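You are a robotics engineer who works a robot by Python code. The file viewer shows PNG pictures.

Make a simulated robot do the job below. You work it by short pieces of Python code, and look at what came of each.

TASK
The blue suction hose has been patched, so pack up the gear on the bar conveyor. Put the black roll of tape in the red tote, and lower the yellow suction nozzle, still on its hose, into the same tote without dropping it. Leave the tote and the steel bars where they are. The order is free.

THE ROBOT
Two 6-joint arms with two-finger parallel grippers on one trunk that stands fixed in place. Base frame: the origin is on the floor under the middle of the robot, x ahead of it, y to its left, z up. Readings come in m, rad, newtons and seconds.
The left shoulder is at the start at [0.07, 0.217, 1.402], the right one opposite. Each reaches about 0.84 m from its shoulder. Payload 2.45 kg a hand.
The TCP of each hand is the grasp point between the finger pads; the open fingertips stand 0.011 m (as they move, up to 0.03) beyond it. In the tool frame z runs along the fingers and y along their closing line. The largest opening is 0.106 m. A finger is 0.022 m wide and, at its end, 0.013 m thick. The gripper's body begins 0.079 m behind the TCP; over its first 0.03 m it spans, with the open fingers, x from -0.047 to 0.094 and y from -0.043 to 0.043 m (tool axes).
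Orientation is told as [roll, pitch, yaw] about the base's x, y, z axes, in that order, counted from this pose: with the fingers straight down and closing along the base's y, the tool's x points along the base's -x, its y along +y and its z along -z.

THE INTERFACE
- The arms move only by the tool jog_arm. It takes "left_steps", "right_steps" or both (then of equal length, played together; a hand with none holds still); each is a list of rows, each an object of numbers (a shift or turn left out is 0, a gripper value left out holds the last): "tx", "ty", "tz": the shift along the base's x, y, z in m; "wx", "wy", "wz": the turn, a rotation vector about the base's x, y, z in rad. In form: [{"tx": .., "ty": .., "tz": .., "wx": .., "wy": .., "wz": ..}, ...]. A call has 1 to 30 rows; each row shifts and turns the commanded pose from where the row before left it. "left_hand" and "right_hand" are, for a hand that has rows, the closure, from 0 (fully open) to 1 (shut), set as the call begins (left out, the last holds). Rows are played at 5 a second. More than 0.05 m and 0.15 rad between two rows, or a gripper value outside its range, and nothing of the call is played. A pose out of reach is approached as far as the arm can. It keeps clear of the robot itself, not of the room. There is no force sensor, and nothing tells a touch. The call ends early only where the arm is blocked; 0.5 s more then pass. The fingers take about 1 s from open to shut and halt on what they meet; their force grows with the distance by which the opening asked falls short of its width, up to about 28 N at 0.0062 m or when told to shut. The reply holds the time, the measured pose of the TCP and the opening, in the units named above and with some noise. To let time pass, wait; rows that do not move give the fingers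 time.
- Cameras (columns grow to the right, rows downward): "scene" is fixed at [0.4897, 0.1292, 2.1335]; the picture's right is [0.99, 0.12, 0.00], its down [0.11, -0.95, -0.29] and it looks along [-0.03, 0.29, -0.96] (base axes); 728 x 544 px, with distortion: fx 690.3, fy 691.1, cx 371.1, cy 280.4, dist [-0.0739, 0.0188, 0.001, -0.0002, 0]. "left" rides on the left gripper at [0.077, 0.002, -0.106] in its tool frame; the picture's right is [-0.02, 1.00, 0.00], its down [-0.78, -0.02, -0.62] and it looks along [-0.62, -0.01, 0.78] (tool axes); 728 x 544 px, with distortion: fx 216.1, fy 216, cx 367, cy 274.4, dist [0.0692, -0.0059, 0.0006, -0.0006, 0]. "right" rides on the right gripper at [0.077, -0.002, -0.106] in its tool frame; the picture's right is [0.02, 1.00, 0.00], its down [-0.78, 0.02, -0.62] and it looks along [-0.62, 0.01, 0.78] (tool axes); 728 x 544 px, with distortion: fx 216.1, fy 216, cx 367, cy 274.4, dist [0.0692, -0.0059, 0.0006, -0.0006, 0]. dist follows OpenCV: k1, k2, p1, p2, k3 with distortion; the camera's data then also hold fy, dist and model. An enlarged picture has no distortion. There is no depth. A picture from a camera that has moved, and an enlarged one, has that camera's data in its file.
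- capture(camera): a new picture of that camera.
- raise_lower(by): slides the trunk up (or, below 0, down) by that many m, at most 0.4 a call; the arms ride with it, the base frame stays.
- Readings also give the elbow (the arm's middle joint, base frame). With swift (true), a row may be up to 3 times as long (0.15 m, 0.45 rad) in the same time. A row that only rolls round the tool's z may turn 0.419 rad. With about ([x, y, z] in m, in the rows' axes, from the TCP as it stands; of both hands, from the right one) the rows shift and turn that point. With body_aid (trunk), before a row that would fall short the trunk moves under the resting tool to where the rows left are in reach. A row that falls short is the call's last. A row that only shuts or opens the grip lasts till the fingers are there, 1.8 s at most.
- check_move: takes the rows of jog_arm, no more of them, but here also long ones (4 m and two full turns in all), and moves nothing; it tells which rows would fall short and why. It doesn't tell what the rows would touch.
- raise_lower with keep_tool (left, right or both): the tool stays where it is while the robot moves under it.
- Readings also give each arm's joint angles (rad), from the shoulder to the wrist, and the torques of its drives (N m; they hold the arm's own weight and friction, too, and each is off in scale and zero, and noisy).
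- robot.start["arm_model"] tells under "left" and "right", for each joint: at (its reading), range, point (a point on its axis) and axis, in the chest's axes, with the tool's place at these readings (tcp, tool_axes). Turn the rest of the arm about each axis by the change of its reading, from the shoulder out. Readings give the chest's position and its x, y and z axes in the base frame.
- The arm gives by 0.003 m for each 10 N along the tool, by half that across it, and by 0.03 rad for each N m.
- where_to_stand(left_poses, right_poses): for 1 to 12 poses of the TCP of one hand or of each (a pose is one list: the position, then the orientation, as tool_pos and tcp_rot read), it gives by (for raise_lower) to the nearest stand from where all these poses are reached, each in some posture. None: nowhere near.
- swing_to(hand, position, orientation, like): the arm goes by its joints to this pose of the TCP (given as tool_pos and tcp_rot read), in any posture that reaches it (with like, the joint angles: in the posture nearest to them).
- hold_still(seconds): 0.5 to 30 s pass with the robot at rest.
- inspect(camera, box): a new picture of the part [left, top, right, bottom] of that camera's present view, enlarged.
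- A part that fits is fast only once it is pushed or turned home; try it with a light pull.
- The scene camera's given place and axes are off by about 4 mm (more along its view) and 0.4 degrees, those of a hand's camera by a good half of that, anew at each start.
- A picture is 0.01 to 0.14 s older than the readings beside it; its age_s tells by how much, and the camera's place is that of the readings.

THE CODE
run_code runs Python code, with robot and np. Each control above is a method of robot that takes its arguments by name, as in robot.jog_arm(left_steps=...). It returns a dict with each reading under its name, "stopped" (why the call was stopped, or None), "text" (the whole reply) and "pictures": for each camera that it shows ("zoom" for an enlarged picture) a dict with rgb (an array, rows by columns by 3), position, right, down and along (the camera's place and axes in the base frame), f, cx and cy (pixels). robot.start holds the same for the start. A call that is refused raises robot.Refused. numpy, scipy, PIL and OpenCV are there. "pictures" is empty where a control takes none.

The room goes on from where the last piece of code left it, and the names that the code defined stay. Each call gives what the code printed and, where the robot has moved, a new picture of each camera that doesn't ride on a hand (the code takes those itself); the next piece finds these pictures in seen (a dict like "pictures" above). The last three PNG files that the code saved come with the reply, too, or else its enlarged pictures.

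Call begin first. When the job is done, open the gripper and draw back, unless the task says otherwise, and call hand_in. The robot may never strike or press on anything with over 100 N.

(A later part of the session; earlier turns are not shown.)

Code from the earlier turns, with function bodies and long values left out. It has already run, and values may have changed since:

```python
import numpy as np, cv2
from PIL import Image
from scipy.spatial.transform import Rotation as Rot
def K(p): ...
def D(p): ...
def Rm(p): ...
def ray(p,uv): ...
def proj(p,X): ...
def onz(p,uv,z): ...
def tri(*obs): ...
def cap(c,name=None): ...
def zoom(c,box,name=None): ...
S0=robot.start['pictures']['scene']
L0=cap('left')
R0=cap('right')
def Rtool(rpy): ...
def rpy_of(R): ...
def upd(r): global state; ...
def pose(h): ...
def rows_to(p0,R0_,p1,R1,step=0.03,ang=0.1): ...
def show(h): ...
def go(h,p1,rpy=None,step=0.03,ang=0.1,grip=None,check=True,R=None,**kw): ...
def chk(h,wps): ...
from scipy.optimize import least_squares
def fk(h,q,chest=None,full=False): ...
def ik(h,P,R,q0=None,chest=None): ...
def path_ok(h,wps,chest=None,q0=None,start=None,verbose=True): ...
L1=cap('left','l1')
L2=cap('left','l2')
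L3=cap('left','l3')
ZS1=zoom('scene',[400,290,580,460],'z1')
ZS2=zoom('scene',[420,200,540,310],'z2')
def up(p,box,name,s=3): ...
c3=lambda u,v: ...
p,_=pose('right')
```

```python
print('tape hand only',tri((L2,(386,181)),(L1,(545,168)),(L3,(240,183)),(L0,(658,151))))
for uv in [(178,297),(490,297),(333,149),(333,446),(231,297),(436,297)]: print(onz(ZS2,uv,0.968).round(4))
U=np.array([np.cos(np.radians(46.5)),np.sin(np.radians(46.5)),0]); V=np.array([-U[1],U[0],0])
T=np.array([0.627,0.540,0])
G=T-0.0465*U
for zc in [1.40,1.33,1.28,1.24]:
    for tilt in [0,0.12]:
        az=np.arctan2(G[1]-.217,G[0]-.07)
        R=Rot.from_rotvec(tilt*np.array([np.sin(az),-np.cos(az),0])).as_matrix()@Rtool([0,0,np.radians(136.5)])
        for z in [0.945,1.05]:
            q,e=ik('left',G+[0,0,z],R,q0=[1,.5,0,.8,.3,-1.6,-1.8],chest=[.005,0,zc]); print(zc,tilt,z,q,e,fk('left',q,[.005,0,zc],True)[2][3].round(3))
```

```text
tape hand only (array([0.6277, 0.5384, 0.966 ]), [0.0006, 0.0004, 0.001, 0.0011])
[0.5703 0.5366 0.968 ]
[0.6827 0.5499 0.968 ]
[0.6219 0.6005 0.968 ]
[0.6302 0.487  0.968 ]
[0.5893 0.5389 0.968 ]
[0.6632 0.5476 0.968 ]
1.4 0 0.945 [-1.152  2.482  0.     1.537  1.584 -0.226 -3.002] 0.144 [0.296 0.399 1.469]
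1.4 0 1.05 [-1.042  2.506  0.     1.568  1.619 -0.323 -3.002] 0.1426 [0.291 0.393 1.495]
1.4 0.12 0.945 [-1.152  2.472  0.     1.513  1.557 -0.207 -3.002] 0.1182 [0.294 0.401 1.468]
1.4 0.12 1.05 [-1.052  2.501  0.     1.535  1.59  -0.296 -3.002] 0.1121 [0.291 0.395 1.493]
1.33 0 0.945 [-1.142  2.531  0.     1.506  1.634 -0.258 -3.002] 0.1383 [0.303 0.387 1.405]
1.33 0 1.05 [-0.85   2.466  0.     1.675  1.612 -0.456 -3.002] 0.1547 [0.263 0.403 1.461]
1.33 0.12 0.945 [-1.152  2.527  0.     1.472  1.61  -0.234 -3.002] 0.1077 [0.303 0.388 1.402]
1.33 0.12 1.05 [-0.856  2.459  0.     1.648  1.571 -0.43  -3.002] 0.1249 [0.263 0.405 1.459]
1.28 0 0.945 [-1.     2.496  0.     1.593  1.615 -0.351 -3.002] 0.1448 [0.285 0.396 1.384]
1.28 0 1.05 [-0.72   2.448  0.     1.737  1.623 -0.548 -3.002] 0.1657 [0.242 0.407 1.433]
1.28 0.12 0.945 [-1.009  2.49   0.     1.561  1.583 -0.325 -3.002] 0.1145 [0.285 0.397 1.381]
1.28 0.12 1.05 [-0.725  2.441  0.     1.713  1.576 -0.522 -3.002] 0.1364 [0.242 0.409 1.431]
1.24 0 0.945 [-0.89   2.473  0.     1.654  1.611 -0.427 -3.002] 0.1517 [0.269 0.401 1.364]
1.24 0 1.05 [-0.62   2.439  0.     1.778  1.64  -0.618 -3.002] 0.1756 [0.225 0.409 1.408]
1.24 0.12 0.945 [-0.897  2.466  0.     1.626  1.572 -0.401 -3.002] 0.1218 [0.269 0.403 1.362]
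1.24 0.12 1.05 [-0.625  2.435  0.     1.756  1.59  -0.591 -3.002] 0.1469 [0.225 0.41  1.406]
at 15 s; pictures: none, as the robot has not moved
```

```python
T=np.array([0.6275,0.539,0]); G=T-0.0468*U
def Rt(yaw,tilt,P):
    az=np.arctan2(P[1]-.217,P[0]-.07)
    return Rot.from_rotvec(tilt*np.array([np.sin(az),-np.cos(az),0])).as_matrix()@Rtool([0,0,yaw])
for zc in [1.40,1.33,1.28,1.24]:
    for tilt in [0,0.12]:
        R=Rt(np.radians(136.5),tilt,G)
        for z in [0.945,1.05]:
            q,e=ik('left',G+[0,0,z],R,q0=[1,.5,0,.8,.3,-1.6,1.8],chest=[.005,0,zc]); print(zc,tilt,z,q,e,fk('left',q,[.005,0,zc],True)[2][3].round(3))
for z in [0.945,1.05]:
    print(robot.where_to_stand(left_poses=[list(G+[0,0,z])+[0,0,np.radians(136.5)]])['text'])
```

```text
1.4 0 0.945 [ 1.03   0.465  0.     0.191  0.241 -1.242  1.905] 0.0189 [0.312 0.35  1.289]
1.4 0 1.05 [ 1.019  0.508  0.     0.515  0.257 -1.591  1.945] 0.0 [0.306 0.361 1.289]
1.4 0.12 0.945 [ 0.96   0.466  0.     0.286  0.263 -1.187  1.922] 0.0 [0.304 0.35  1.272]
1.4 0.12 1.05 [ 0.806  0.544  0.     0.847  0.352 -1.6    2.027] 0.0 [0.273 0.37  1.245]
1.33 0 0.945 [ 1.15   0.484  0.     0.191  0.193 -1.387  1.899] 0.0003 [0.322 0.355 1.25 ]
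1.33 0 1.05 [ 1.039  0.536  0.     0.692  0.267 -1.787  1.968] 0.0 [0.305 0.368 1.226]
1.33 0.12 0.945 [ 0.803  0.522  0.     0.75   0.337 -1.502  2.009] 0.0 [0.275 0.365 1.172]
1.33 0.12 1.05 [ 0.868  0.575  0.     0.957  0.357 -1.769  2.041] 0.0 [0.279 0.378 1.191]
1.28 0 0.945 [ 1.012  0.516  0.     0.571  0.264 -1.641  1.953] 0.0 [0.304 0.363 1.168]
1.28 0 1.05 [ 1.109  0.544  0.     0.732  0.244 -1.89   1.964] 0.0 [0.31  0.371 1.193]
1.28 0.12 0.945 [ 0.814  0.552  0.     0.878  0.355 -1.639  2.032] 0.0 [0.274 0.372 1.128]
1.28 0.12 1.05 [ 0.947  0.584  0.     0.986  0.339 -1.873  2.035] 0.0 [0.288 0.381 1.159]
1.24 0 0.945 [ 1.025  0.532  0.     0.669  0.269 -1.751  1.966] 0.0 [0.304 0.367 1.132]
1.24 0 1.05 [ 1.188  0.543  0.     0.726  0.208 -1.957  1.952] 0.0 [0.316 0.37  1.172]
1.24 0.12 0.945 [ 0.849  0.57   0.     0.941  0.359 -1.735  2.04 ] 0.0 [0.277 0.377 1.097]
1.24 0.12 1.05 [ 1.029  0.583  0.     0.983  0.308 -1.946  2.02 ] 0.0 [0.297 0.38  1.137]
by: None
by: None
at 15 s; pictures: scene
```

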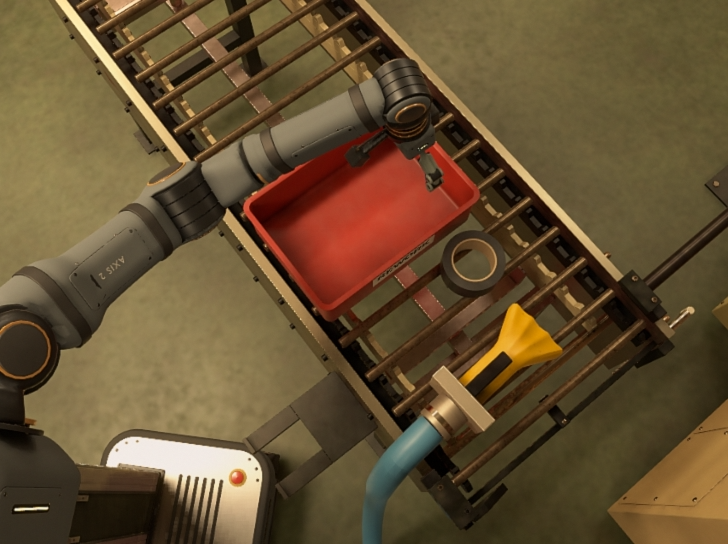

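```python
p,_=pose('right')
go('right',p,[0,0,-0.6],ang=0.14); go('right',p,[0,0,1.45],ang=0.14); R3=cap('right','r1')
W=[([0.57,0.56,1.14],[0,-0.05,1.5]),(G+[0,0,1.11],[0,0,np.radians(136.5)])]
path_ok('left',W); chk('left',W)
print(robot.where_to_stand(left_poses=[list(G+[0,0,0.945])+list(rpy_of(Rt(np.radians(136.5),0.08,G)))])['text'])
```

```text
t 18.3 right [0.6532, -0.2169, 1.1518] [-0.006, 0.005, -0.597] w 0.106 q [1.033, 0.002, 0.0, 0.934, 0.002, -1.97, 0.595] tau [18.03, -1.07, 2.77, 6.07, 0.13, -0.15, -0.02] el [0.3397, -0.2181, 1.2749] chest [0.0046, 0.0017, 1.4013] stop None
t 21.8 right [0.652, -0.216, 1.1526] [-0.003, -0.003, 1.449] w 0.106 q [1.016, 0.003, 0.0, 0.967, 0.005, -1.974, -1.45] tau [17.27, -1.14, 3.08, 5.68, 0.07, -0.22, 0.03] el [0.3372, -0.2158, 1.2712] chest [0.0046, 0.0017, 1.4014] stop None
[0.57 0.56 1.14] err 0 q [ 1.032  0.631  0.     0.714  0.272 -1.796  1.011] min q6 -1.807 min q4 0.714
[0.595 0.505 1.11 ] err 0 q [ 1.025  0.53   0.     0.681  0.269 -1.762  1.97 ] min q6 -1.793 min q4 0.681
every row is in reach
by: -0.2
at 22 s; pictures: scene, r1.png
```

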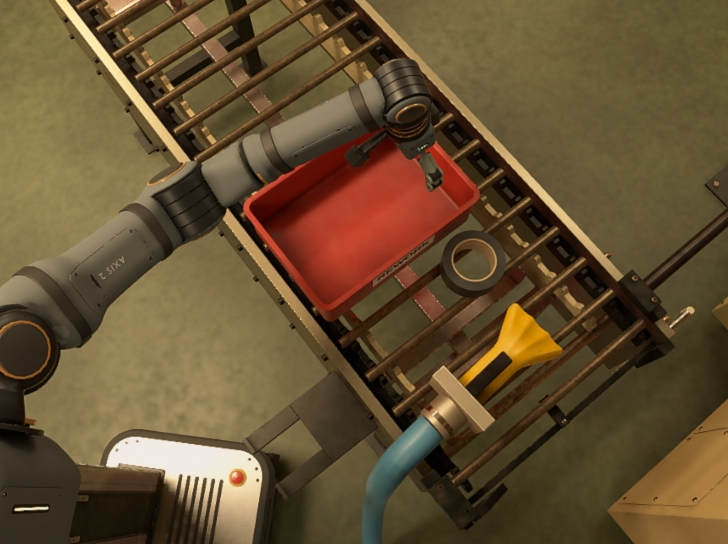

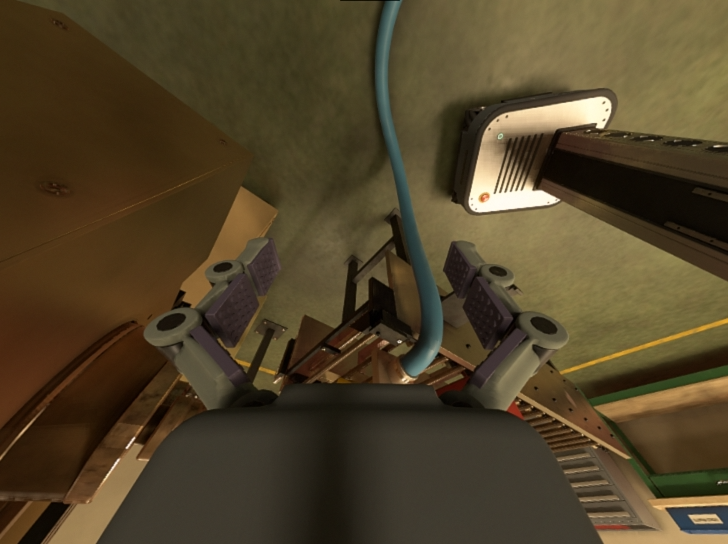

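```python
go('left',*W[0],ang=0.13); L4=cap('left','l1')
go('left',*W[1],ang=0.13,grip=0.52); L5=cap('left','l2')
ZL5=zoom('left',[190,40,480,300],'z1')
```

```text
t 23.8 left [0.5682, 0.5604, 1.1383] [0.003, -0.052, 1.5] w 0.1056 q [0.983, 0.653, 0.0, 0.787, 0.314, -1.826, 1.026] tau [18.15, 8.46, -1.05, 9.27, -0.06, -0.08, 0.06] el [0.2848, 0.3959, 1.2958] chest [0.0051, 0.0013, 1.4013] stop None
t 25.6 left [0.5945, 0.5043, 1.1116] [-0.007, 0.0, 2.388] w 0.0507 q [0.969, 0.548, 0.0, 0.777, 0.307, -1.796, 1.995] tau [18.73, 7.64, -1.13, 9.54, 0.01, 0.06, 0.02] el [0.2959, 0.374, 1.2828] chest [0.0068, 0.0009, 1.4021] stop None
at 26 s; pictures: scene, l1.png, l2.png, z1.png
```

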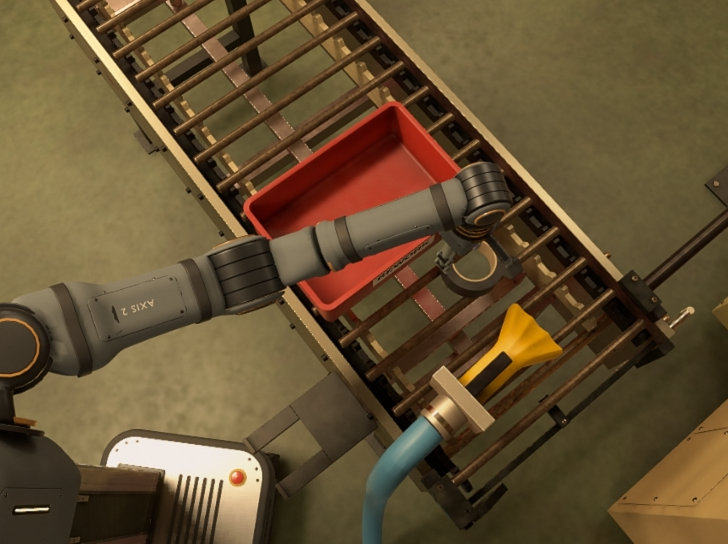

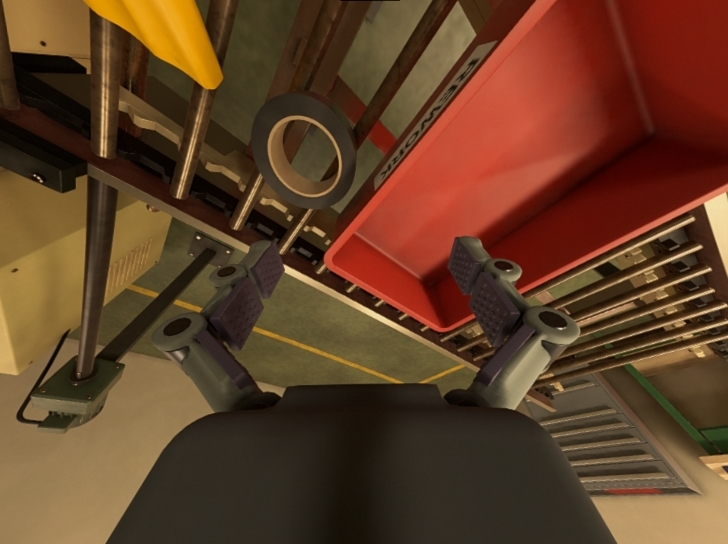

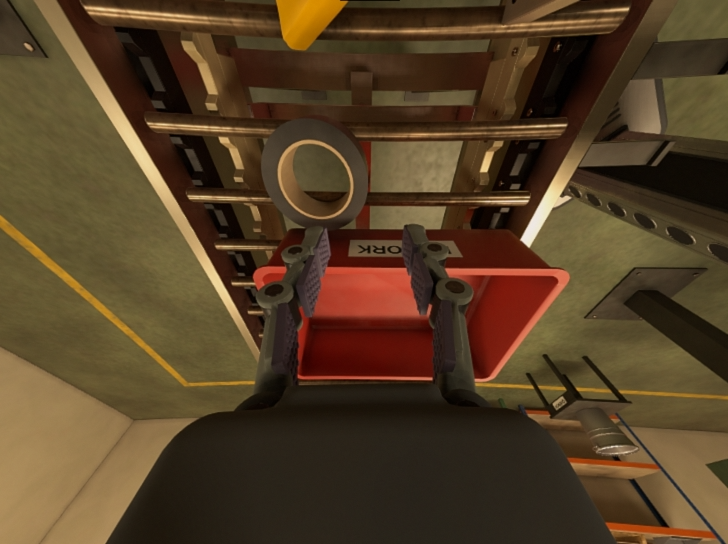

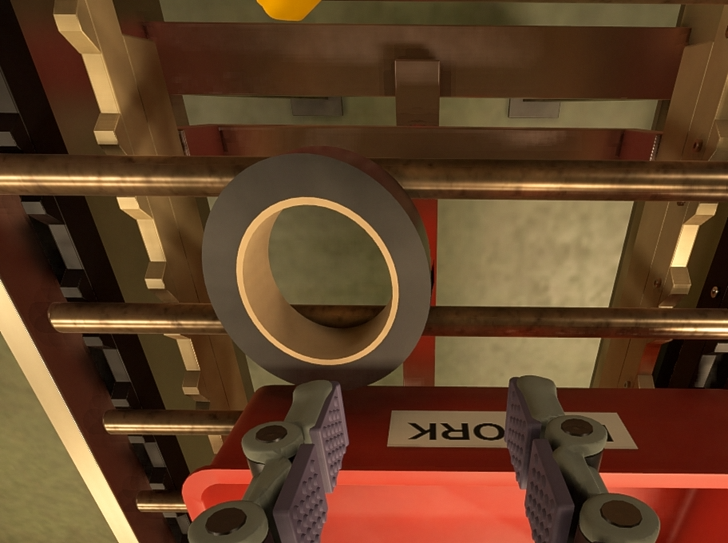

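```python
obs=[(ZL5,[(236,268),(306,197),(399,290),(330,365)]),(L4,[(267,145),(293,116),(342,165),(314,197)]),(L2,[(354,180),(386,150),(417,180),(386,212)]),(L1,[(502,184),(566,129),(587,150),(523,207)])]
def res(x):
    return np.concatenate([[np.linalg.norm(onz(p,uv,x[2])[:2]-x[:2])-x[3] for uv in uvs] for p,uvs in obs])
s=least_squares(res,[.627,.539,.966,.04]); print(s.x.round(4),s.fun.round(4))
for uv in [(202,250),(300,153),(429,300)]: print(np.linalg.norm(onz(ZL5,uv,s.x[2])[:2]-s.x[:2]))
print('far R',tri((L2,(465,231)),(L3,(308,253)),(L4,(324,264)),(L5,(254,272))))
print('far L',tri((L3,(498,236)),(L4,(443,332))))
print('floor far R',tri((L3,(322,206)),(L4,(357,233))))
print('floor far L',tri((L3,(466,189)),(L4,(425,281))))
print('floor near L',tri((L4,(653,134)),(L5,(472,327))))
print('bar end',tri((L4,(238,229)),(L5,(146,120)),(L2,(394,262))))
print('bar end2',tri((L4,(284,252)),(L5,(187,195)),(L2,(432,250))))
for uv in [(254,272),(568,273),(486,381)]: print(onz(L5,uv,1.027).round(4))
up(L4,(300,80,728,350),'z1',3); up(L5,(230,210,590,400),'z2',4)
```

```text
[0.6363 0.5431 0.9583 0.0417] [ 0.0035  0.0009 -0.0032 -0.0009  0.0018  0.0005 -0.0009 -0.001   0.0011
  0.0012 -0.0005 -0.0032 -0.0021  0.002   0.0021 -0.0013]
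0.061804250413889615
0.05936576474636926
0.05422494223200192
far R (array([0.6303, 0.6442, 1.0221]), [0.0034, 0.0015, 0.001, 0.0033])
far L (array([0.4582, 0.8149, 1.0208]), [0.0001, 0.0001])
floor far R (array([0.5875, 0.6319, 0.9733]), [0.0009, 0.0009])
floor far L (array([0.4594, 0.8239, 0.8814]), [0.0001, 0.0001])
floor near L (array([0.2222, 0.5647, 0.9142]), [0.0063, 0.0063])
bar end (array([0.81  , 0.6542, 0.8917]), [0.0049, 0.0027, 0.0034])
bar end2 (array([0.7491, 0.712 , 0.8918]), [0.0059, 0.004, 0.0028])
[0.6329 0.6427 1.027 ]
[0.3995 0.4035 1.027 ]
[0.2351 0.5729 1.027 ]
at 26 s; pictures: z1.png, z2.png
```

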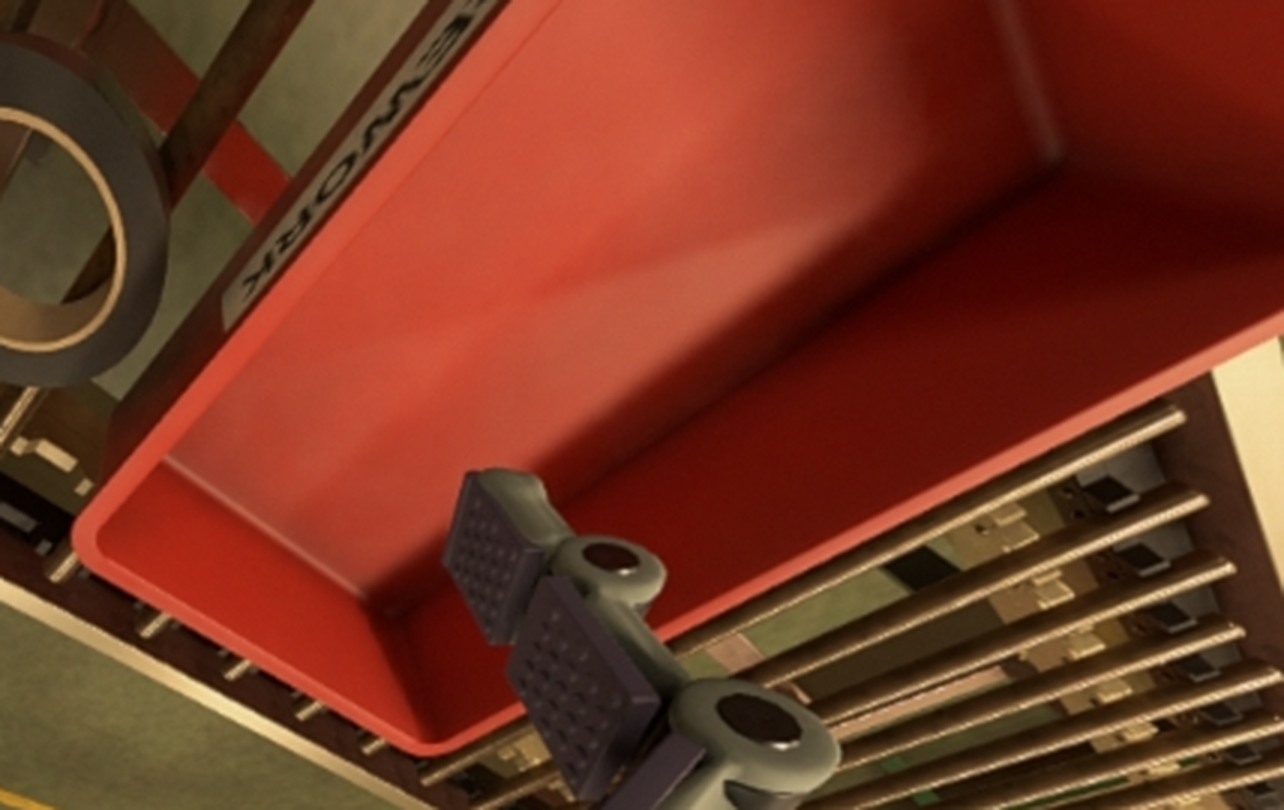

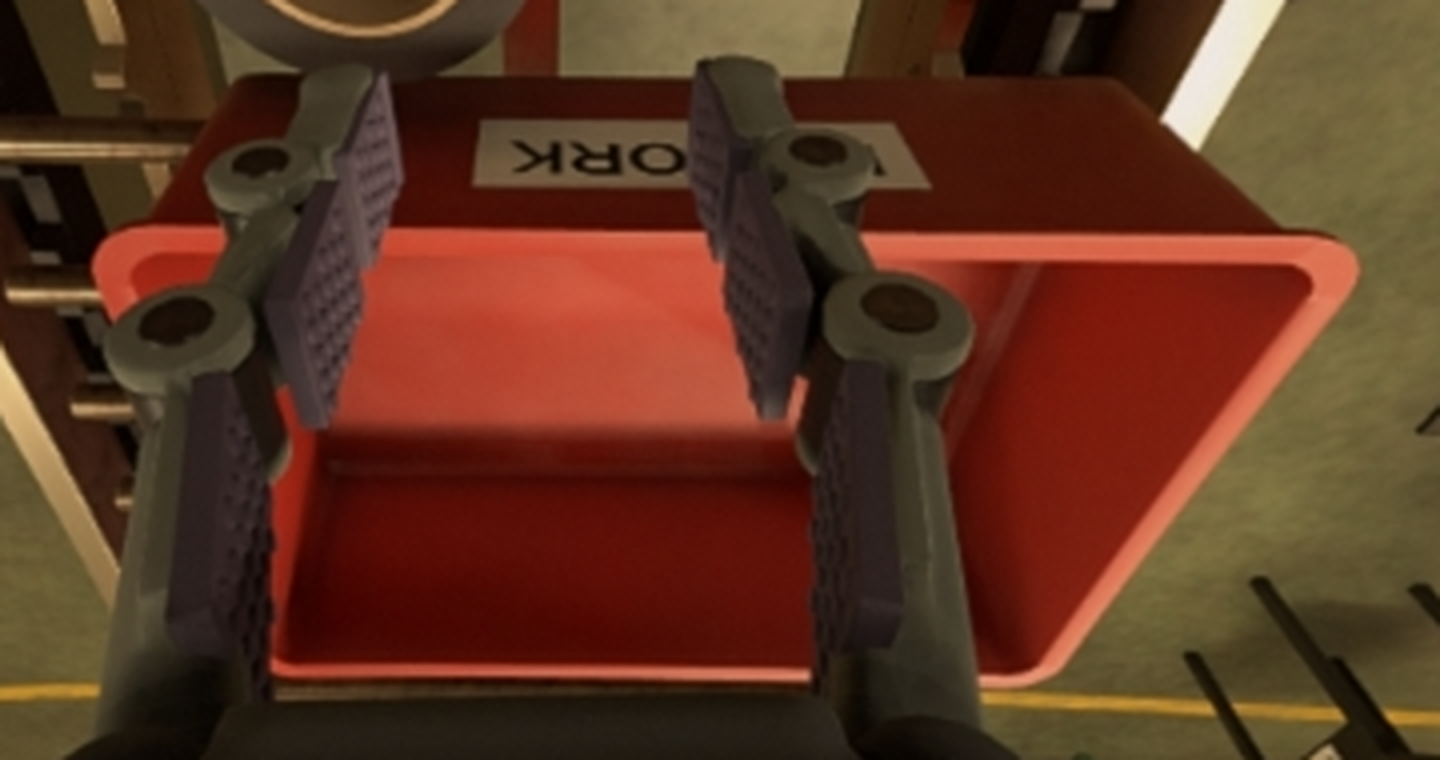

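```python
r=upd(robot.raise_lower(by=-0.10)); show('left'); show('right')
L6=cap('left','l1'); ZL6=zoom('left',[170,60,480,320],'z1')
def ring_pts(p,center,n=36,rmax=200):
    # outer edge of the cardboard ring: last bright tan pixel before dark tape, along rays
    im=cv2.GaussianBlur(p['rgb'].astype(np.float32),(0,0),0.6); out=[]
    for a in np.linspace(0,2*np.pi,n,endpoint=False):
        rr=np.arange(5,rmax,0.25); xs=(center[0]+rr*np.cos(a)).astype(np.float32); ys=(center[1]+rr*np.sin(a)).astype(np.float32)
        v=cv2.remap(im,xs[None],ys[None],cv2.INTER_LINEAR)[0]; g=v[:,0]-v[:,2]+0.5*v[:,0]
        d=g[8:]-g[:-8]; i=np.argmin(d); out.append((xs[i+4],ys[i+4]))
    return np.array(out,float)
```

```text
t 27.6 left [0.5947, 0.5057, 1.0106] [-0.006, 0.0, 2.386] w 0.0507 q [0.976, 0.548, 0.0, 0.757, 0.302, -1.787, 1.988] tau [18.98, 6.97, -1.07, 9.23, -0.08, 0.03, 0.0] el [0.2948, 0.3711, 1.1867] chest [0.0052, 0.0017, 1.3045] stop None
t 27.6 right [0.6515, -0.2169, 1.0542] [-0.003, -0.002, 1.445] w 0.106 q [1.012, 0.003, 0.0, 0.965, 0.003, -1.97, -1.447] tau [17.24, -1.27, 3.25, 5.16, 0.04, -0.1, -0.03] el [0.3389, -0.2181, 1.1717] chest [0.0052, 0.0017, 1.3045] stop None
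at 28 s; pictures: scene, l1.png, z1.png
```

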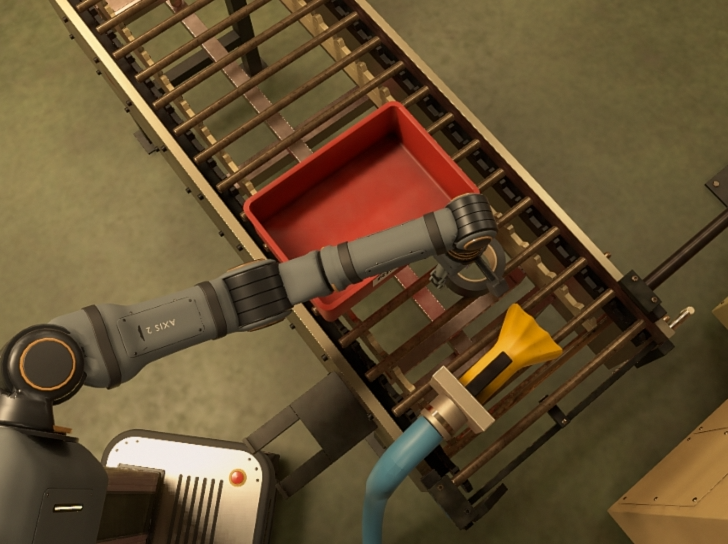

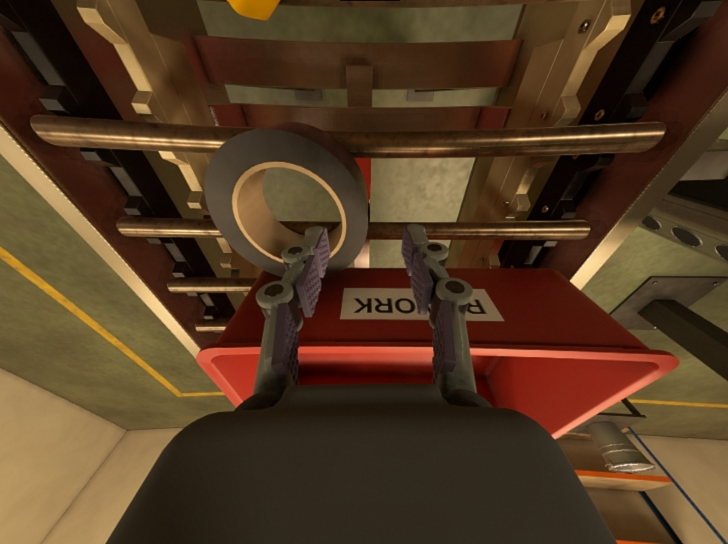

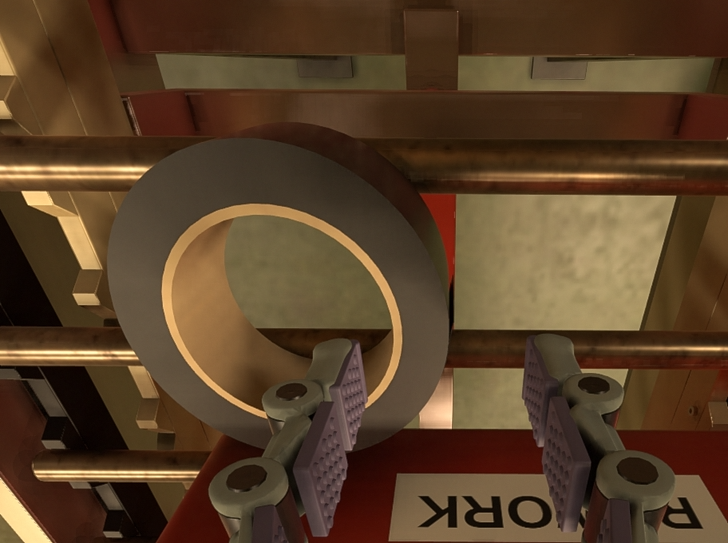

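```python
P5=ring_pts(ZL5,(317,281),rmax=105); P6=ring_pts(ZL6,(282,312),rmax=150); PS=ring_pts(ZS2,(333,297),rmax=130)
P4=ring_pts(L4,(305,157),rmax=48);P2=ring_pts(L2,(386,181),rmax=38)
def fitc(obs):
    def res(x): return np.concatenate([[np.linalg.norm(onz(p,uv,x[2])[:2]-x[:2])-x[3] for uv in uvs] for p,uvs in obs])
    s=least_squares(res,[.63,.54,.966,.04],loss='cauchy',f_scale=0.0007); return s.x.round(4),np.median(abs(s.fun)).round(4)
print(fitc([(ZL5,P5),(ZL6,P6)]))
print(fitc([(ZL5,P5),(ZL6,P6),(L4,P4),(L2,P2)]))
print(fitc([(ZL5,P5),(ZL6,P6),(ZS2,PS)]))
x,_=fitc([(ZL5,P5),(ZL6,P6)])
for uv in [(108,275),(255,139),(449,330)]: print(np.linalg.norm(onz(ZL6,uv,x[2])[:2]-x[:2]))
print('bar ends',tri((L5,(146,120)),(L6,(31,125))),tri((L5,(567,126)),(L6,(665,133))),tri((L5,(187,195)),(L6,(117,226))),tri((L5,(530,198)),(L6,(590,229))))
print('rim',tri((L5,(254,275)),(L6,(196,358))),tri((L5,(569,277)),(L6,(678,363))))
print('TCP px',proj(L6,pose('left')[0]), proj(ZL6,pose('left')[0]))
```

```text
(array([0.6392, 0.5446, 0.9588, 0.0415]), np.float64(0.0004))
(array([0.6382, 0.544 , 0.9592, 0.0417]), np.float64(0.0012))
(array([0.639 , 0.545 , 0.9579, 0.0417]), np.float64(0.0006))
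0.057450293868223125
0.05767560342103882
0.059845296204759646
bar ends (array([0.8039, 0.6443, 0.9101]), [0.0005, 0.0005]) (array([0.4805, 0.318 , 0.919 ]), [0.0004, 0.0004]) (array([0.7487, 0.7044, 0.9054]), [0.0006, 0.0006]) (array([0.4229, 0.3698, 0.9138]), [0.0008, 0.0008])
rim (array([0.6299, 0.6496, 1.024 ]), [0.0006, 0.0006]) (array([0.3893, 0.4033, 1.0243]), [0.0005, 0.0005])
TCP px [[366.28806859 265.28766645]] [[445.74432773 423.67202012]]
at 28 s; pictures: none, as the robot has not moved
```

```python
T=np.array([0.6385,0.5443,0]); G=T-0.048*U; YT=np.radians(136.7)
W=[(G+[0,0,1.005],[0,0,YT]),(G+[0,0,0.948],[0,0,YT])]
path_ok('left',W); r=chk('left',W)
```

```text
[0.605 0.509 1.005] err 0 q [ 1.125  0.511  0.     0.493  0.212 -1.667  1.938] min q6 -1.748 min q4 0.493
[0.605 0.509 0.948] err 0.0025 q [ 1.203  0.486  0.     0.191  0.169 -1.43   1.904] min q6 -1.638 min q4 0.191
every row is in reach
at 28 s; pictures: scene
```

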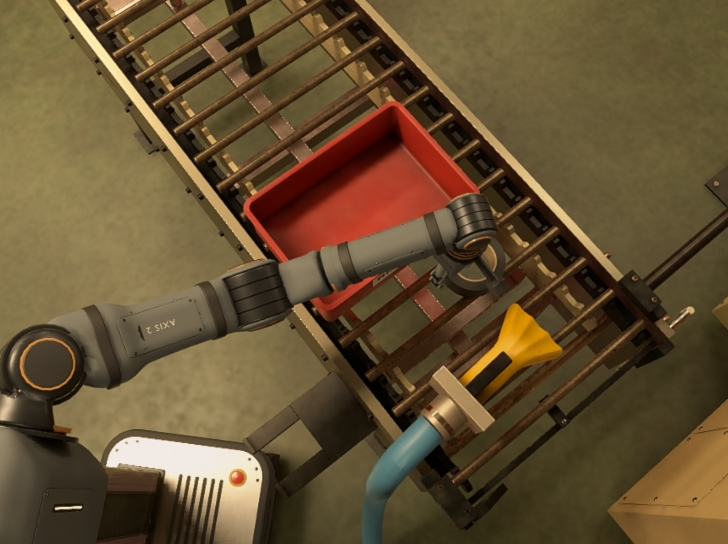

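```python
go('left',G+[0,0,1.01],[0,0,YT],step=0.01,grip=0.55)
upd(robot.raise_lower(by=-0.035)); show('left')
L7=cap('left','l1'); ZL7=zoom('left',[170,100,480,360],'z1')
print(fitc([(ZL5,P5),(ZL6,P6)]))
th=np.linspace(0,2*np.pi,24,endpoint=False)
im=ZL7['rgb'].copy()
for rr in (0.0415,0.058):
    for u,v in proj(ZL7,np.c_[T[0]+rr*np.cos(th),T[1]+rr*np.sin(th),0*th+0.959]): cv2.circle(im,(int(u),int(v)),2,(0,255,0),-1)
Image.fromarray(im).save('z1.png')
```

```text
t 28.5 left [0.6051, 0.5088, 1.01] [0.001, 0.0, 2.383] w 0.0476 q [1.075, 0.525, 0.0, 0.595, 0.246, -1.723, 1.951] tau [19.56, 6.5, -1.18, 10.01, 0.03, -0.1, 0.07] el [0.3099, 0.3652, 1.2097] chest [0.0047, 0.0016, 1.3052] stop None
t 29.6 left [0.6056, 0.51, 0.9754] [0.0, 0.002, 2.385] w 0.0476 q [1.079, 0.525, 0.0, 0.592, 0.244, -1.721, 1.951] tau [20.26, 5.15, -1.15, 9.38, -0.08, 0.05, -0.01] el [0.3122, 0.3667, 1.1754] chest [0.005, 0.0009, 1.2693] stop None
(array([0.6392, 0.5446, 0.9588, 0.0415]), np.float64(0.0004))
at 30 s; pictures: scene, l1.png, z1.png
```

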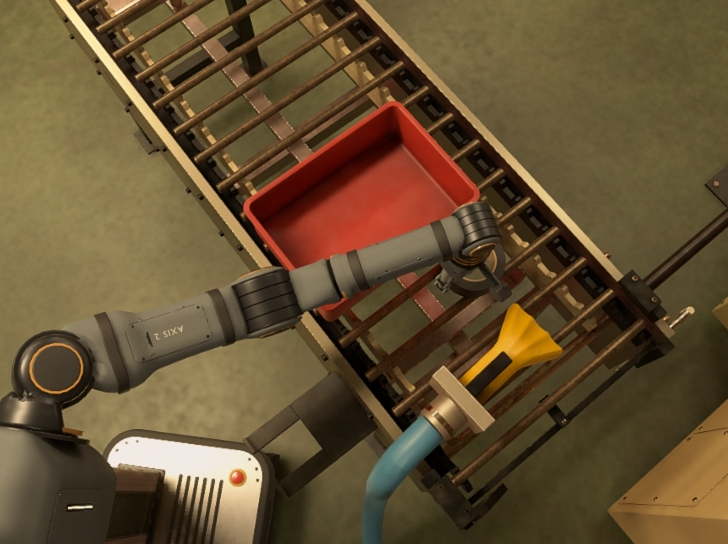

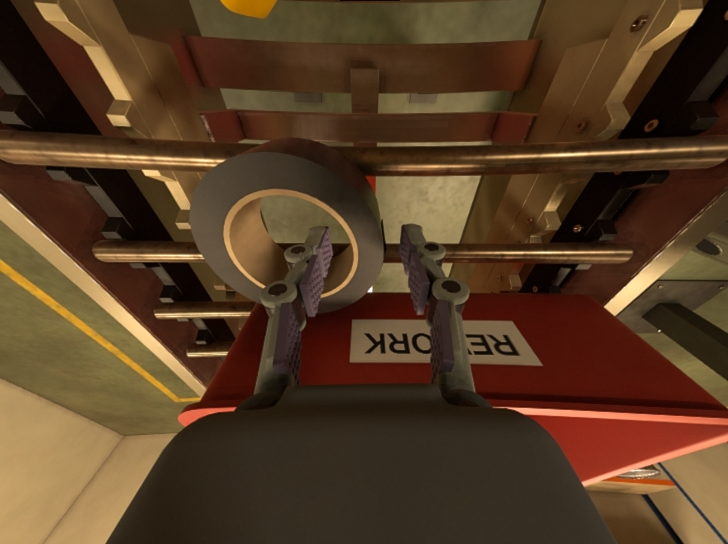

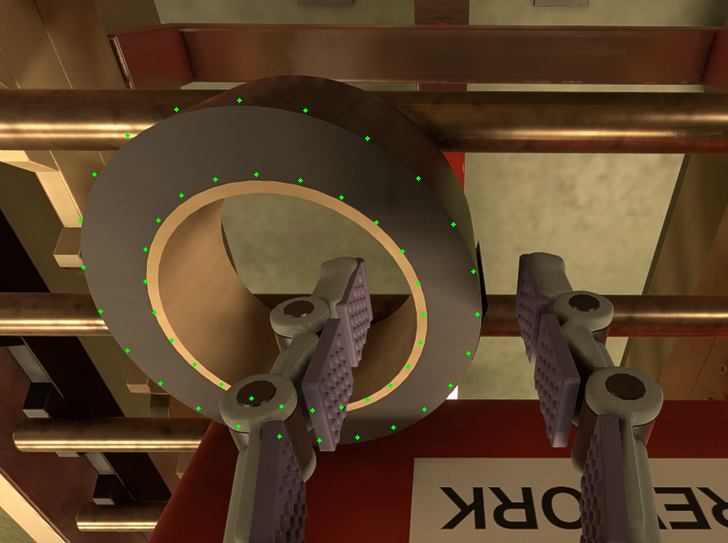

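```python
go('left',G+0.001*V+[0,0,0.947],[0,0,YT],step=0.008)
L8=cap('left','l1')
def grip(h,v,n=5):
    r=upd(robot.jog_arm(**{h+'_steps':[{}]*n,h+'_hand':v})); show(h); return r
grip('left',0.72,3); grip('left',1.0,4)
L9=cap('left','l2')
```

```text
t 31.0 left [0.6047, 0.5111, 0.9467] [0.001, 0.0, 2.385] w 0.0476 q [1.077, 0.517, 0.0, 0.51, 0.239, -1.637, 1.939] tau [19.39, 5.82, -1.17, 10.03, -0.03, -0.05, 0.03] el [0.3101, 0.3631, 1.1732] chest [0.0056, 0.0012, 1.2695] stop None
t 32.7 left [0.6046, 0.5111, 0.9463] [0.003, 0.0, 2.385] w 0.0299 q [1.08, 0.517, 0.0, 0.503, 0.237, -1.635, 1.937] tau [19.68, 5.31, -1.12, 9.54, 0.05, -0.11, 0.09] el [0.3101, 0.3631, 1.1732] chest [0.0056, 0.0012, 1.2695] stop None
t 34.0 left [0.6048, 0.5099, 0.9467] [0.007, 0.0, 2.386] w 0.0212 q [1.082, 0.515, 0.0, 0.499, 0.236, -1.637, 1.937] tau [20.3, 5.63, -0.97, 9.74, -0.04, 0.04, 0.02] el [0.3138, 0.3616, 1.1749] chest [0.0055, 0.0012, 1.2695] stop None
at 34 s; pictures: scene, l1.png, l2.png
```

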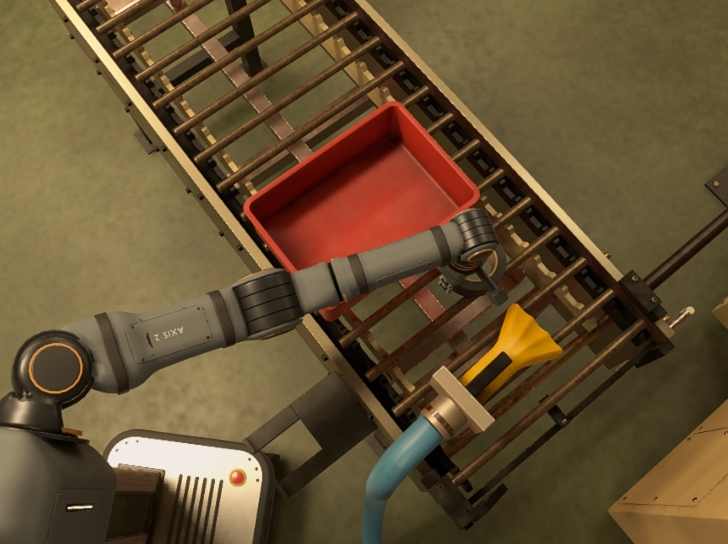

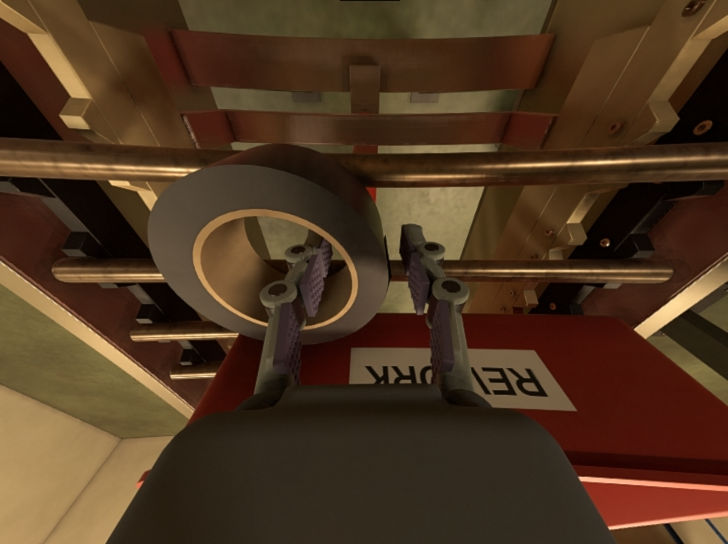

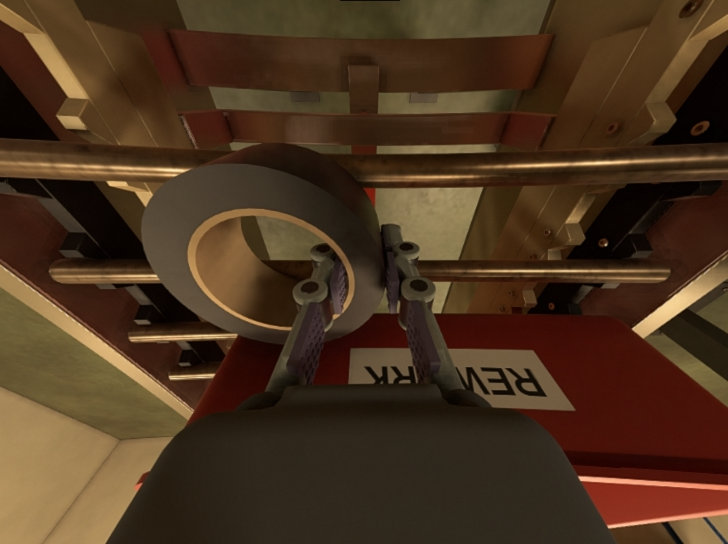

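```python
p,_=pose('left'); go('left',p+[0,0,0.025],step=0.008)
upd(robot.raise_lower(by=0.125)); show('left')
L10=cap('left','l1')
# tote frame
c_fr=np.array([0.6299,0.6496]); c_nr=np.array([0.3893,0.4033])
print(np.degrees(np.arctan2(*(c_fr-c_nr)[::-1])),np.linalg.norm(c_fr-c_nr))
```

```text
t 35.8 left [0.6049, 0.5083, 0.9703] [0.002, -0.002, 2.386] w 0.0212 q [1.063, 0.525, 0.0, 0.606, 0.248, -1.721, 1.955] tau [21.34, 6.84, -1.16, 10.65, -0.05, 0.07, 0.01] el [0.3082, 0.3674, 1.1717] chest [0.006, 0.0015, 1.2695] stop None
t 37.9 left [0.6057, 0.5083, 1.0943] [0.002, -0.002, 2.386] w 0.0212 q [1.059, 0.527, 0.0, 0.616, 0.251, -1.73, 1.957] tau [21.74, 6.46, -1.3, 11.09, -0.11, -0.06, 0.02] el [0.3102, 0.3675, 1.2916] chest [0.0058, 0.0017, 1.3922] stop None
45.67071477761696 0.3443138829614629
at 38 s; pictures: scene, l1.png
```

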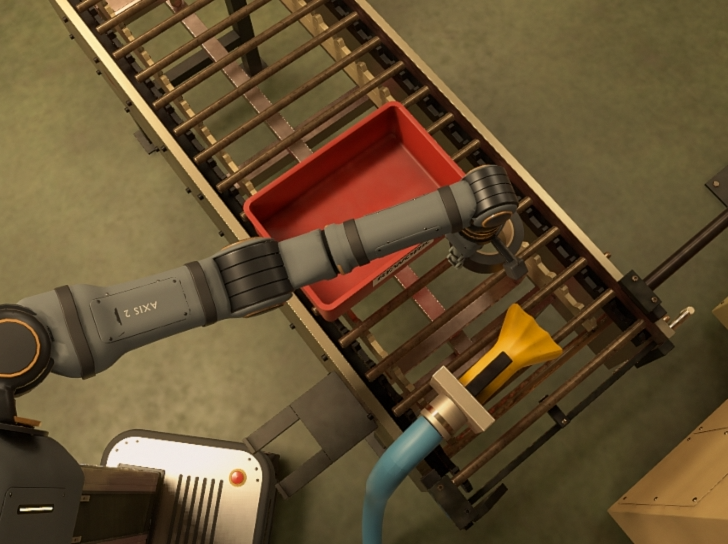

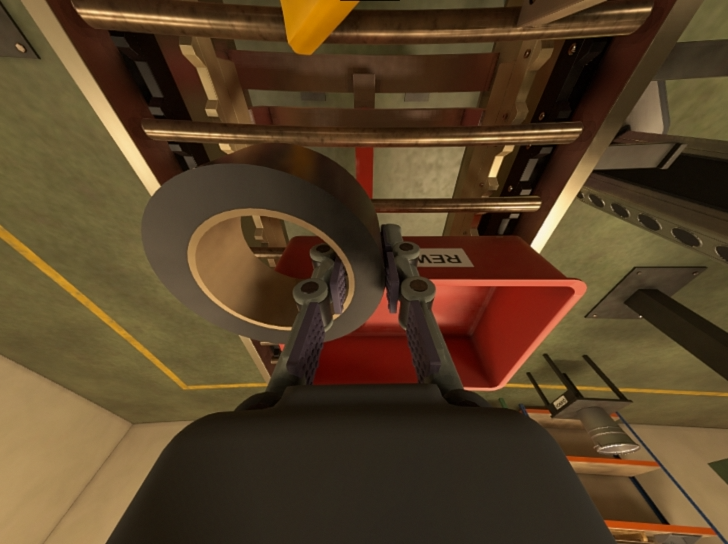

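```python
c4=lambda u,v:(230+(u+.5)/4-.5,85+(v+.5)/4-.5)
U=np.array([np.cos(np.radians(46)),np.sin(np.radians(46)),0]); V=np.array([-U[1],U[0],0])
def uv_(X): return np.array([np.dot(X,U),np.dot(X,V),X[2]]).round(4)
def X_(u,v,z): return u*U+v*V+np.array([0,0,z])
print('scene inner rim: left',[uv_(onz(S0,c4(*a),1.024)) for a in [(100,470),(630,92)]])
print('right',[uv_(onz(S0,c4(*a),1.024)) for a in [(420,868),(950,470)]])
print('near',[uv_(onz(S0,c4(*a),1.024)) for a in [(88,512),(355,865)]])
print('far',[uv_(onz(S0,c4(*a),1.024)) for a in [(682,98),(965,410)]])
print('floor left',[uv_(onz(S0,c4(*a),0.92)) for a in [(135,552),(640,200)]],'far',[uv_(onz(S0,c4(*a),0.92)) for a in [(690,235),(910,490)]])
print('hand rim corners',uv_(np.r_[c_fr,1.024]),uv_(np.r_[c_nr,1.024]))
W=[(X_(0.70,0.13,1.095),[0,0,np.radians(136)])]
path_ok('left',W); chk('left',W)
go('left',*W[0],step=0.02)
L11=cap('left','l1')
```

```text
scene inner rim: left [array([0.5815, 0.2402, 1.024 ]), array([0.8806, 0.2379, 1.024 ])]
right [array([0.5781, 0.0106, 1.024 ]), array([0.8688, 0.005 , 1.024 ])]
near [array([0.5658, 0.2276, 1.024 ]), array([0.558 , 0.0288, 1.024 ])]
far [array([0.897 , 0.2205, 1.024 ]), array([0.893 , 0.0222, 1.024 ])]
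floor left [array([0.5834, 0.2428, 0.92  ]), array([0.8874, 0.2349, 0.92  ])] far [array([0.8941, 0.2045, 0.92  ]), array([0.8879, 0.0345, 0.92  ])]
hand rim corners [ 0.9048 -0.0019  1.024 ] [5.605e-01 1.000e-04 1.024e+00]
[0.393 0.594 1.095] err 0.0089 q [-0.239  1.571  0.     1.411  1.61  -1.351  2.209] min q6 -1.863 min q4 0.828
left hand would fall short: row 1 (row 1: the arm can't take that pose from this posture; short by 0.017 m and 0.0 rad; the last pose is in reach with the trunk moved by 0.05 m; with body_aid the robot looks for a place from which the rows are in reach)
t 41.1 left [0.4113, 0.5859, 1.0963] [0.004, -0.001, 2.375] w 0.0212 q [-0.201, 1.55, 0.0, 1.445, 1.576, -1.368, 2.246] tau [10.29, 19.22, -1.08, 0.29, -0.13, 0.03, 0.05] el [0.0972, 0.5158, 1.3813] chest [0.0047, 0.0027, 1.3933] stop None
at 41 s; pictures: scene, l1.png
```

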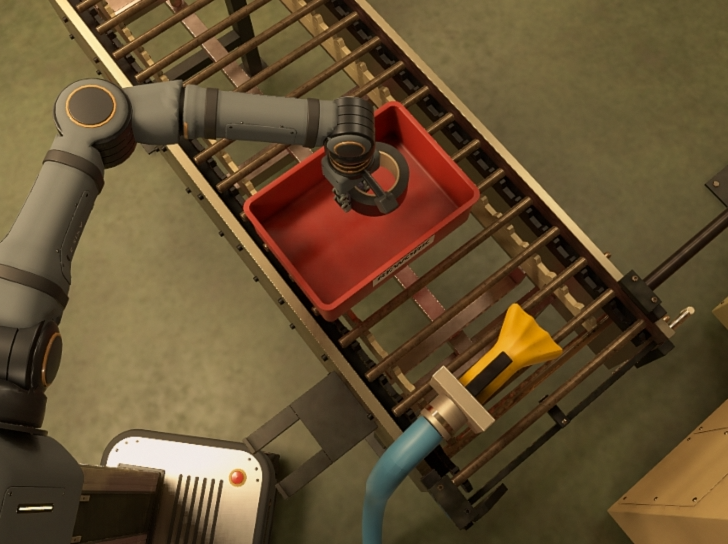

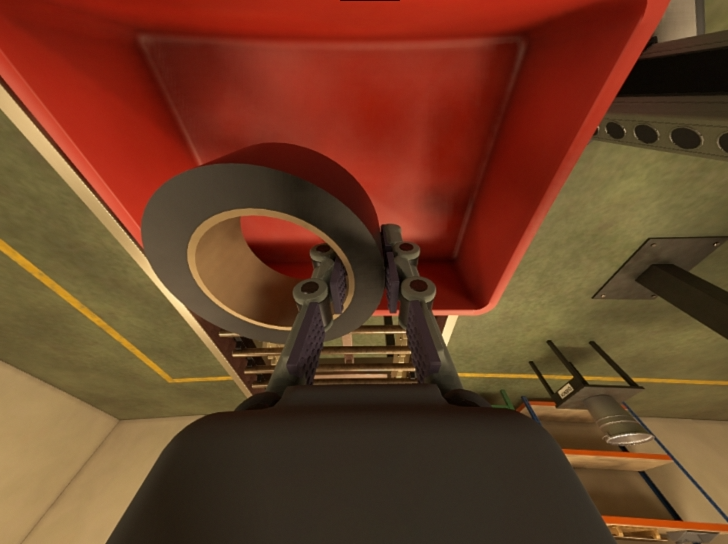

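```python
for z in (0.92,0.925):
    print([uv_(onz(L11,a,z)) for a in [(527,36),(135,33),(458,260)]])
print('rim NL',uv_(onz(L11,(492,309),1.024)),uv_(onz(L11,(440,309),1.024)),uv_(onz(L11,(560,180),1.024)))
print('NL floor',tri((L11,(458,260)),(L4,(653,134))), 'FR floor',tri((L11,(135,33)),(L3,(322,206))))
print('TCP uv',uv_(pose('left')[0]))
for zc in [1.393,1.43,1.465]:
  for u in [0.69,0.72,0.76]:
    for z in [1.095,1.02,0.95]:
        q,e=ik('left',X_(u,0.175,z),Rtool([0,0,np.radians(136)]),q0=[0.2,1.2,0,1.2,1.1,-1.6,2.1],chest=[.005,0.002,zc]); print(zc,u,z,q,e)
```

```text
[array([0.5673, 0.0031, 0.92  ]), array([ 0.8967, -0.0024,  0.92  ]), array([0.5653, 0.2341, 0.92  ])]
[array([0.5697, 0.0037, 0.925 ]), array([ 0.8933, -0.0017,  0.925 ]), array([0.5677, 0.2306, 0.925 ])]
rim NL [0.5607 0.2329 1.024 ] [0.6212 0.2322 1.024 ] [0.5599 0.089  1.024 ]
NL floor (array([0.2169, 0.5715, 0.9099]), [0.0014, 0.0014]) FR floor (array([0.6188, 0.641 , 0.9239]), [0.0031, 0.0031])
TCP uv [0.7072 0.1111 1.0963]
1.393 0.69 1.095 [-0.266  1.571  0.     1.296  1.648 -1.377  2.088] 0.032
1.393 0.69 1.02 [-0.495  1.571  0.     1.328  1.699 -1.111  2.099] 0.0103
1.393 0.69 0.95 [-0.208  1.186  0.     1.237  1.269 -1.25   2.049] 0.0
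1.393 0.72 1.095 [-0.255  1.571  0.     1.255  1.651 -1.349  2.048] 0.0101
1.393 0.72 1.02 [-0.124  1.301  0.     1.217  1.356 -1.362  2.026] 0.0
1.393 0.72 0.95 [ 0.048  1.053  0.     1.046  1.089 -1.363  1.913] 0.0
1.393 0.76 1.095 [ 0.29   1.205  0.     1.058  1.113 -1.652  1.896] 0.0
1.393 0.76 1.02 [ 0.306  1.066  0.     0.93   0.986 -1.537  1.823] 0.0
1.393 0.76 0.95 [ 0.418  0.922  0.     0.692  0.829 -1.404  1.703] 0.0
1.43 0.69 1.095 [-0.382  1.571  0.     1.31   1.676 -1.246  2.093] 0.023
1.43 0.69 1.02 [-0.368  1.379  0.     1.318  1.479 -1.168  2.104] 0.0
1.43 0.69 0.95 [-0.095  1.041  0.     1.125  1.12  -1.263  1.973] 0.0
1.43 0.72 1.095 [-0.367  1.571  0.     1.269  1.682 -1.225  2.052] 0.0016
1.43 0.72 1.02 [-0.025  1.158  0.     1.137  1.2   -1.378  1.971] 0.0
1.43 0.72 0.95 [ 0.135  0.951  0.     0.914  0.98  -1.323  1.837] 0.0
1.43 0.76 1.095 [ 0.285  1.141  0.     1.007  1.058 -1.595  1.866] 0.0
1.43 0.76 1.02 [ 0.351  0.99   0.     0.825  0.907 -1.473  1.767] 0.0
1.43 0.76 0.95 [ 0.57   0.844  0.     0.435  0.712 -1.286  1.591] 0.0
1.465 0.69 1.095 [-0.486  1.571  0.     1.326  1.698 -1.121  2.099] 0.0115
1.465 0.69 1.02 [-0.201  1.177  0.     1.231  1.26  -1.252  2.045] 0.0
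1.465 0.69 0.95 [ 0.003  0.93   0.     0.992  1.009 -1.24   1.892] 0.0
1.465 0.72 1.095 [-0.134  1.314  0.     1.223  1.372 -1.358  2.03 ] 0.0
1.465 0.72 1.02 [ 0.052  1.048  0.     1.04   1.083 -1.361  1.909] 0.0
1.465 0.72 0.95 [ 0.238  0.863  0.     0.744  0.885 -1.26   1.747] 0.0
1.465 0.76 1.095 [ 0.304  1.072  0.     0.937  0.992 -1.542  1.827] 0.0
1.465 0.76 1.02 [ 0.423  0.918  0.     0.682  0.824 -1.399  1.698] 0.0
1.465 0.76 0.95 [ 0.697  0.793  0.     0.191  0.638 -1.135  1.503] 0.0093
at 41 s; pictures: none, as the robot has not moved
```

```python
YT=np.radians(136)
go('left',X_(0.745,0.12,1.09),[0,0,YT],step=0.015)
r=upd(robot.raise_lower(by=0.05,keep_tool='left')); show('left')
W=[(X_(0.722,0.160,1.07),[0,0,YT]),(X_(0.718,0.164,1.03),[0,0,YT]),(X_(0.718,0.166,0.95),[0,0,YT])]
e=path_ok('left',W); r=chk('left',W)
if 'every row' in r['text']:
    go('left',*W[0],step=0.012)
L12=cap('left','l1'); print(uv_(pose('left')[0]))
```

```text
t 42.1 left [0.4311, 0.6193, 1.0902] [0.004, -0.001, 2.375] w 0.0212 q [0.258, 1.162, 0.0, 1.218, 1.101, -1.677, 2.053] tau [10.92, 19.71, -1.13, 5.73, -0.09, 0.02, 0.07] el [0.1275, 0.4914, 1.287] chest [0.0052, 0.0024, 1.3942] stop None
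t 43.5 left [0.4302, 0.6197, 1.0879] [0.002, -0.001, 2.375] w 0.0212 q [0.243, 1.082, 0.0, 1.159, 1.03, -1.606, 2.014] tau [11.88, 18.48, -1.25, 5.47, -0.1, -0.04, -0.01] el [0.1332, 0.4805, 1.3129] chest [0.0048, 0.0021, 1.4395] stop None
[0.386 0.631 1.07 ] err 0 q [-0.035  1.241  0.     1.223  1.269 -1.428  2.042] min q6 -1.601 min q4 1.141
[0.381 0.63  1.03 ] err 0 q [-0.008  1.14   0.     1.16   1.173 -1.396  1.997] min q6 -1.423 min q4 1.16
[0.379 0.632 0.95 ] err 0 q [ 0.158  0.916  0.     0.9    0.941 -1.317  1.839] min q6 -1.39 min q4 0.9
every row is in reach
t 45.0 left [0.387, 0.6303, 1.0715] [-0.004, 0.004, 2.375] w 0.0212 q [-0.117, 1.304, 0.0, 1.255, 1.353, -1.37, 2.063] tau [9.82, 20.11, -1.27, 2.34, -0.12, 0.0, -0.04] el [0.0903, 0.5054, 1.3585] chest [0.0029, 0.0034, 1.4396] stop None
[0.7222 0.1595 1.0715]
at 45 s; pictures: scene, l1.png
```

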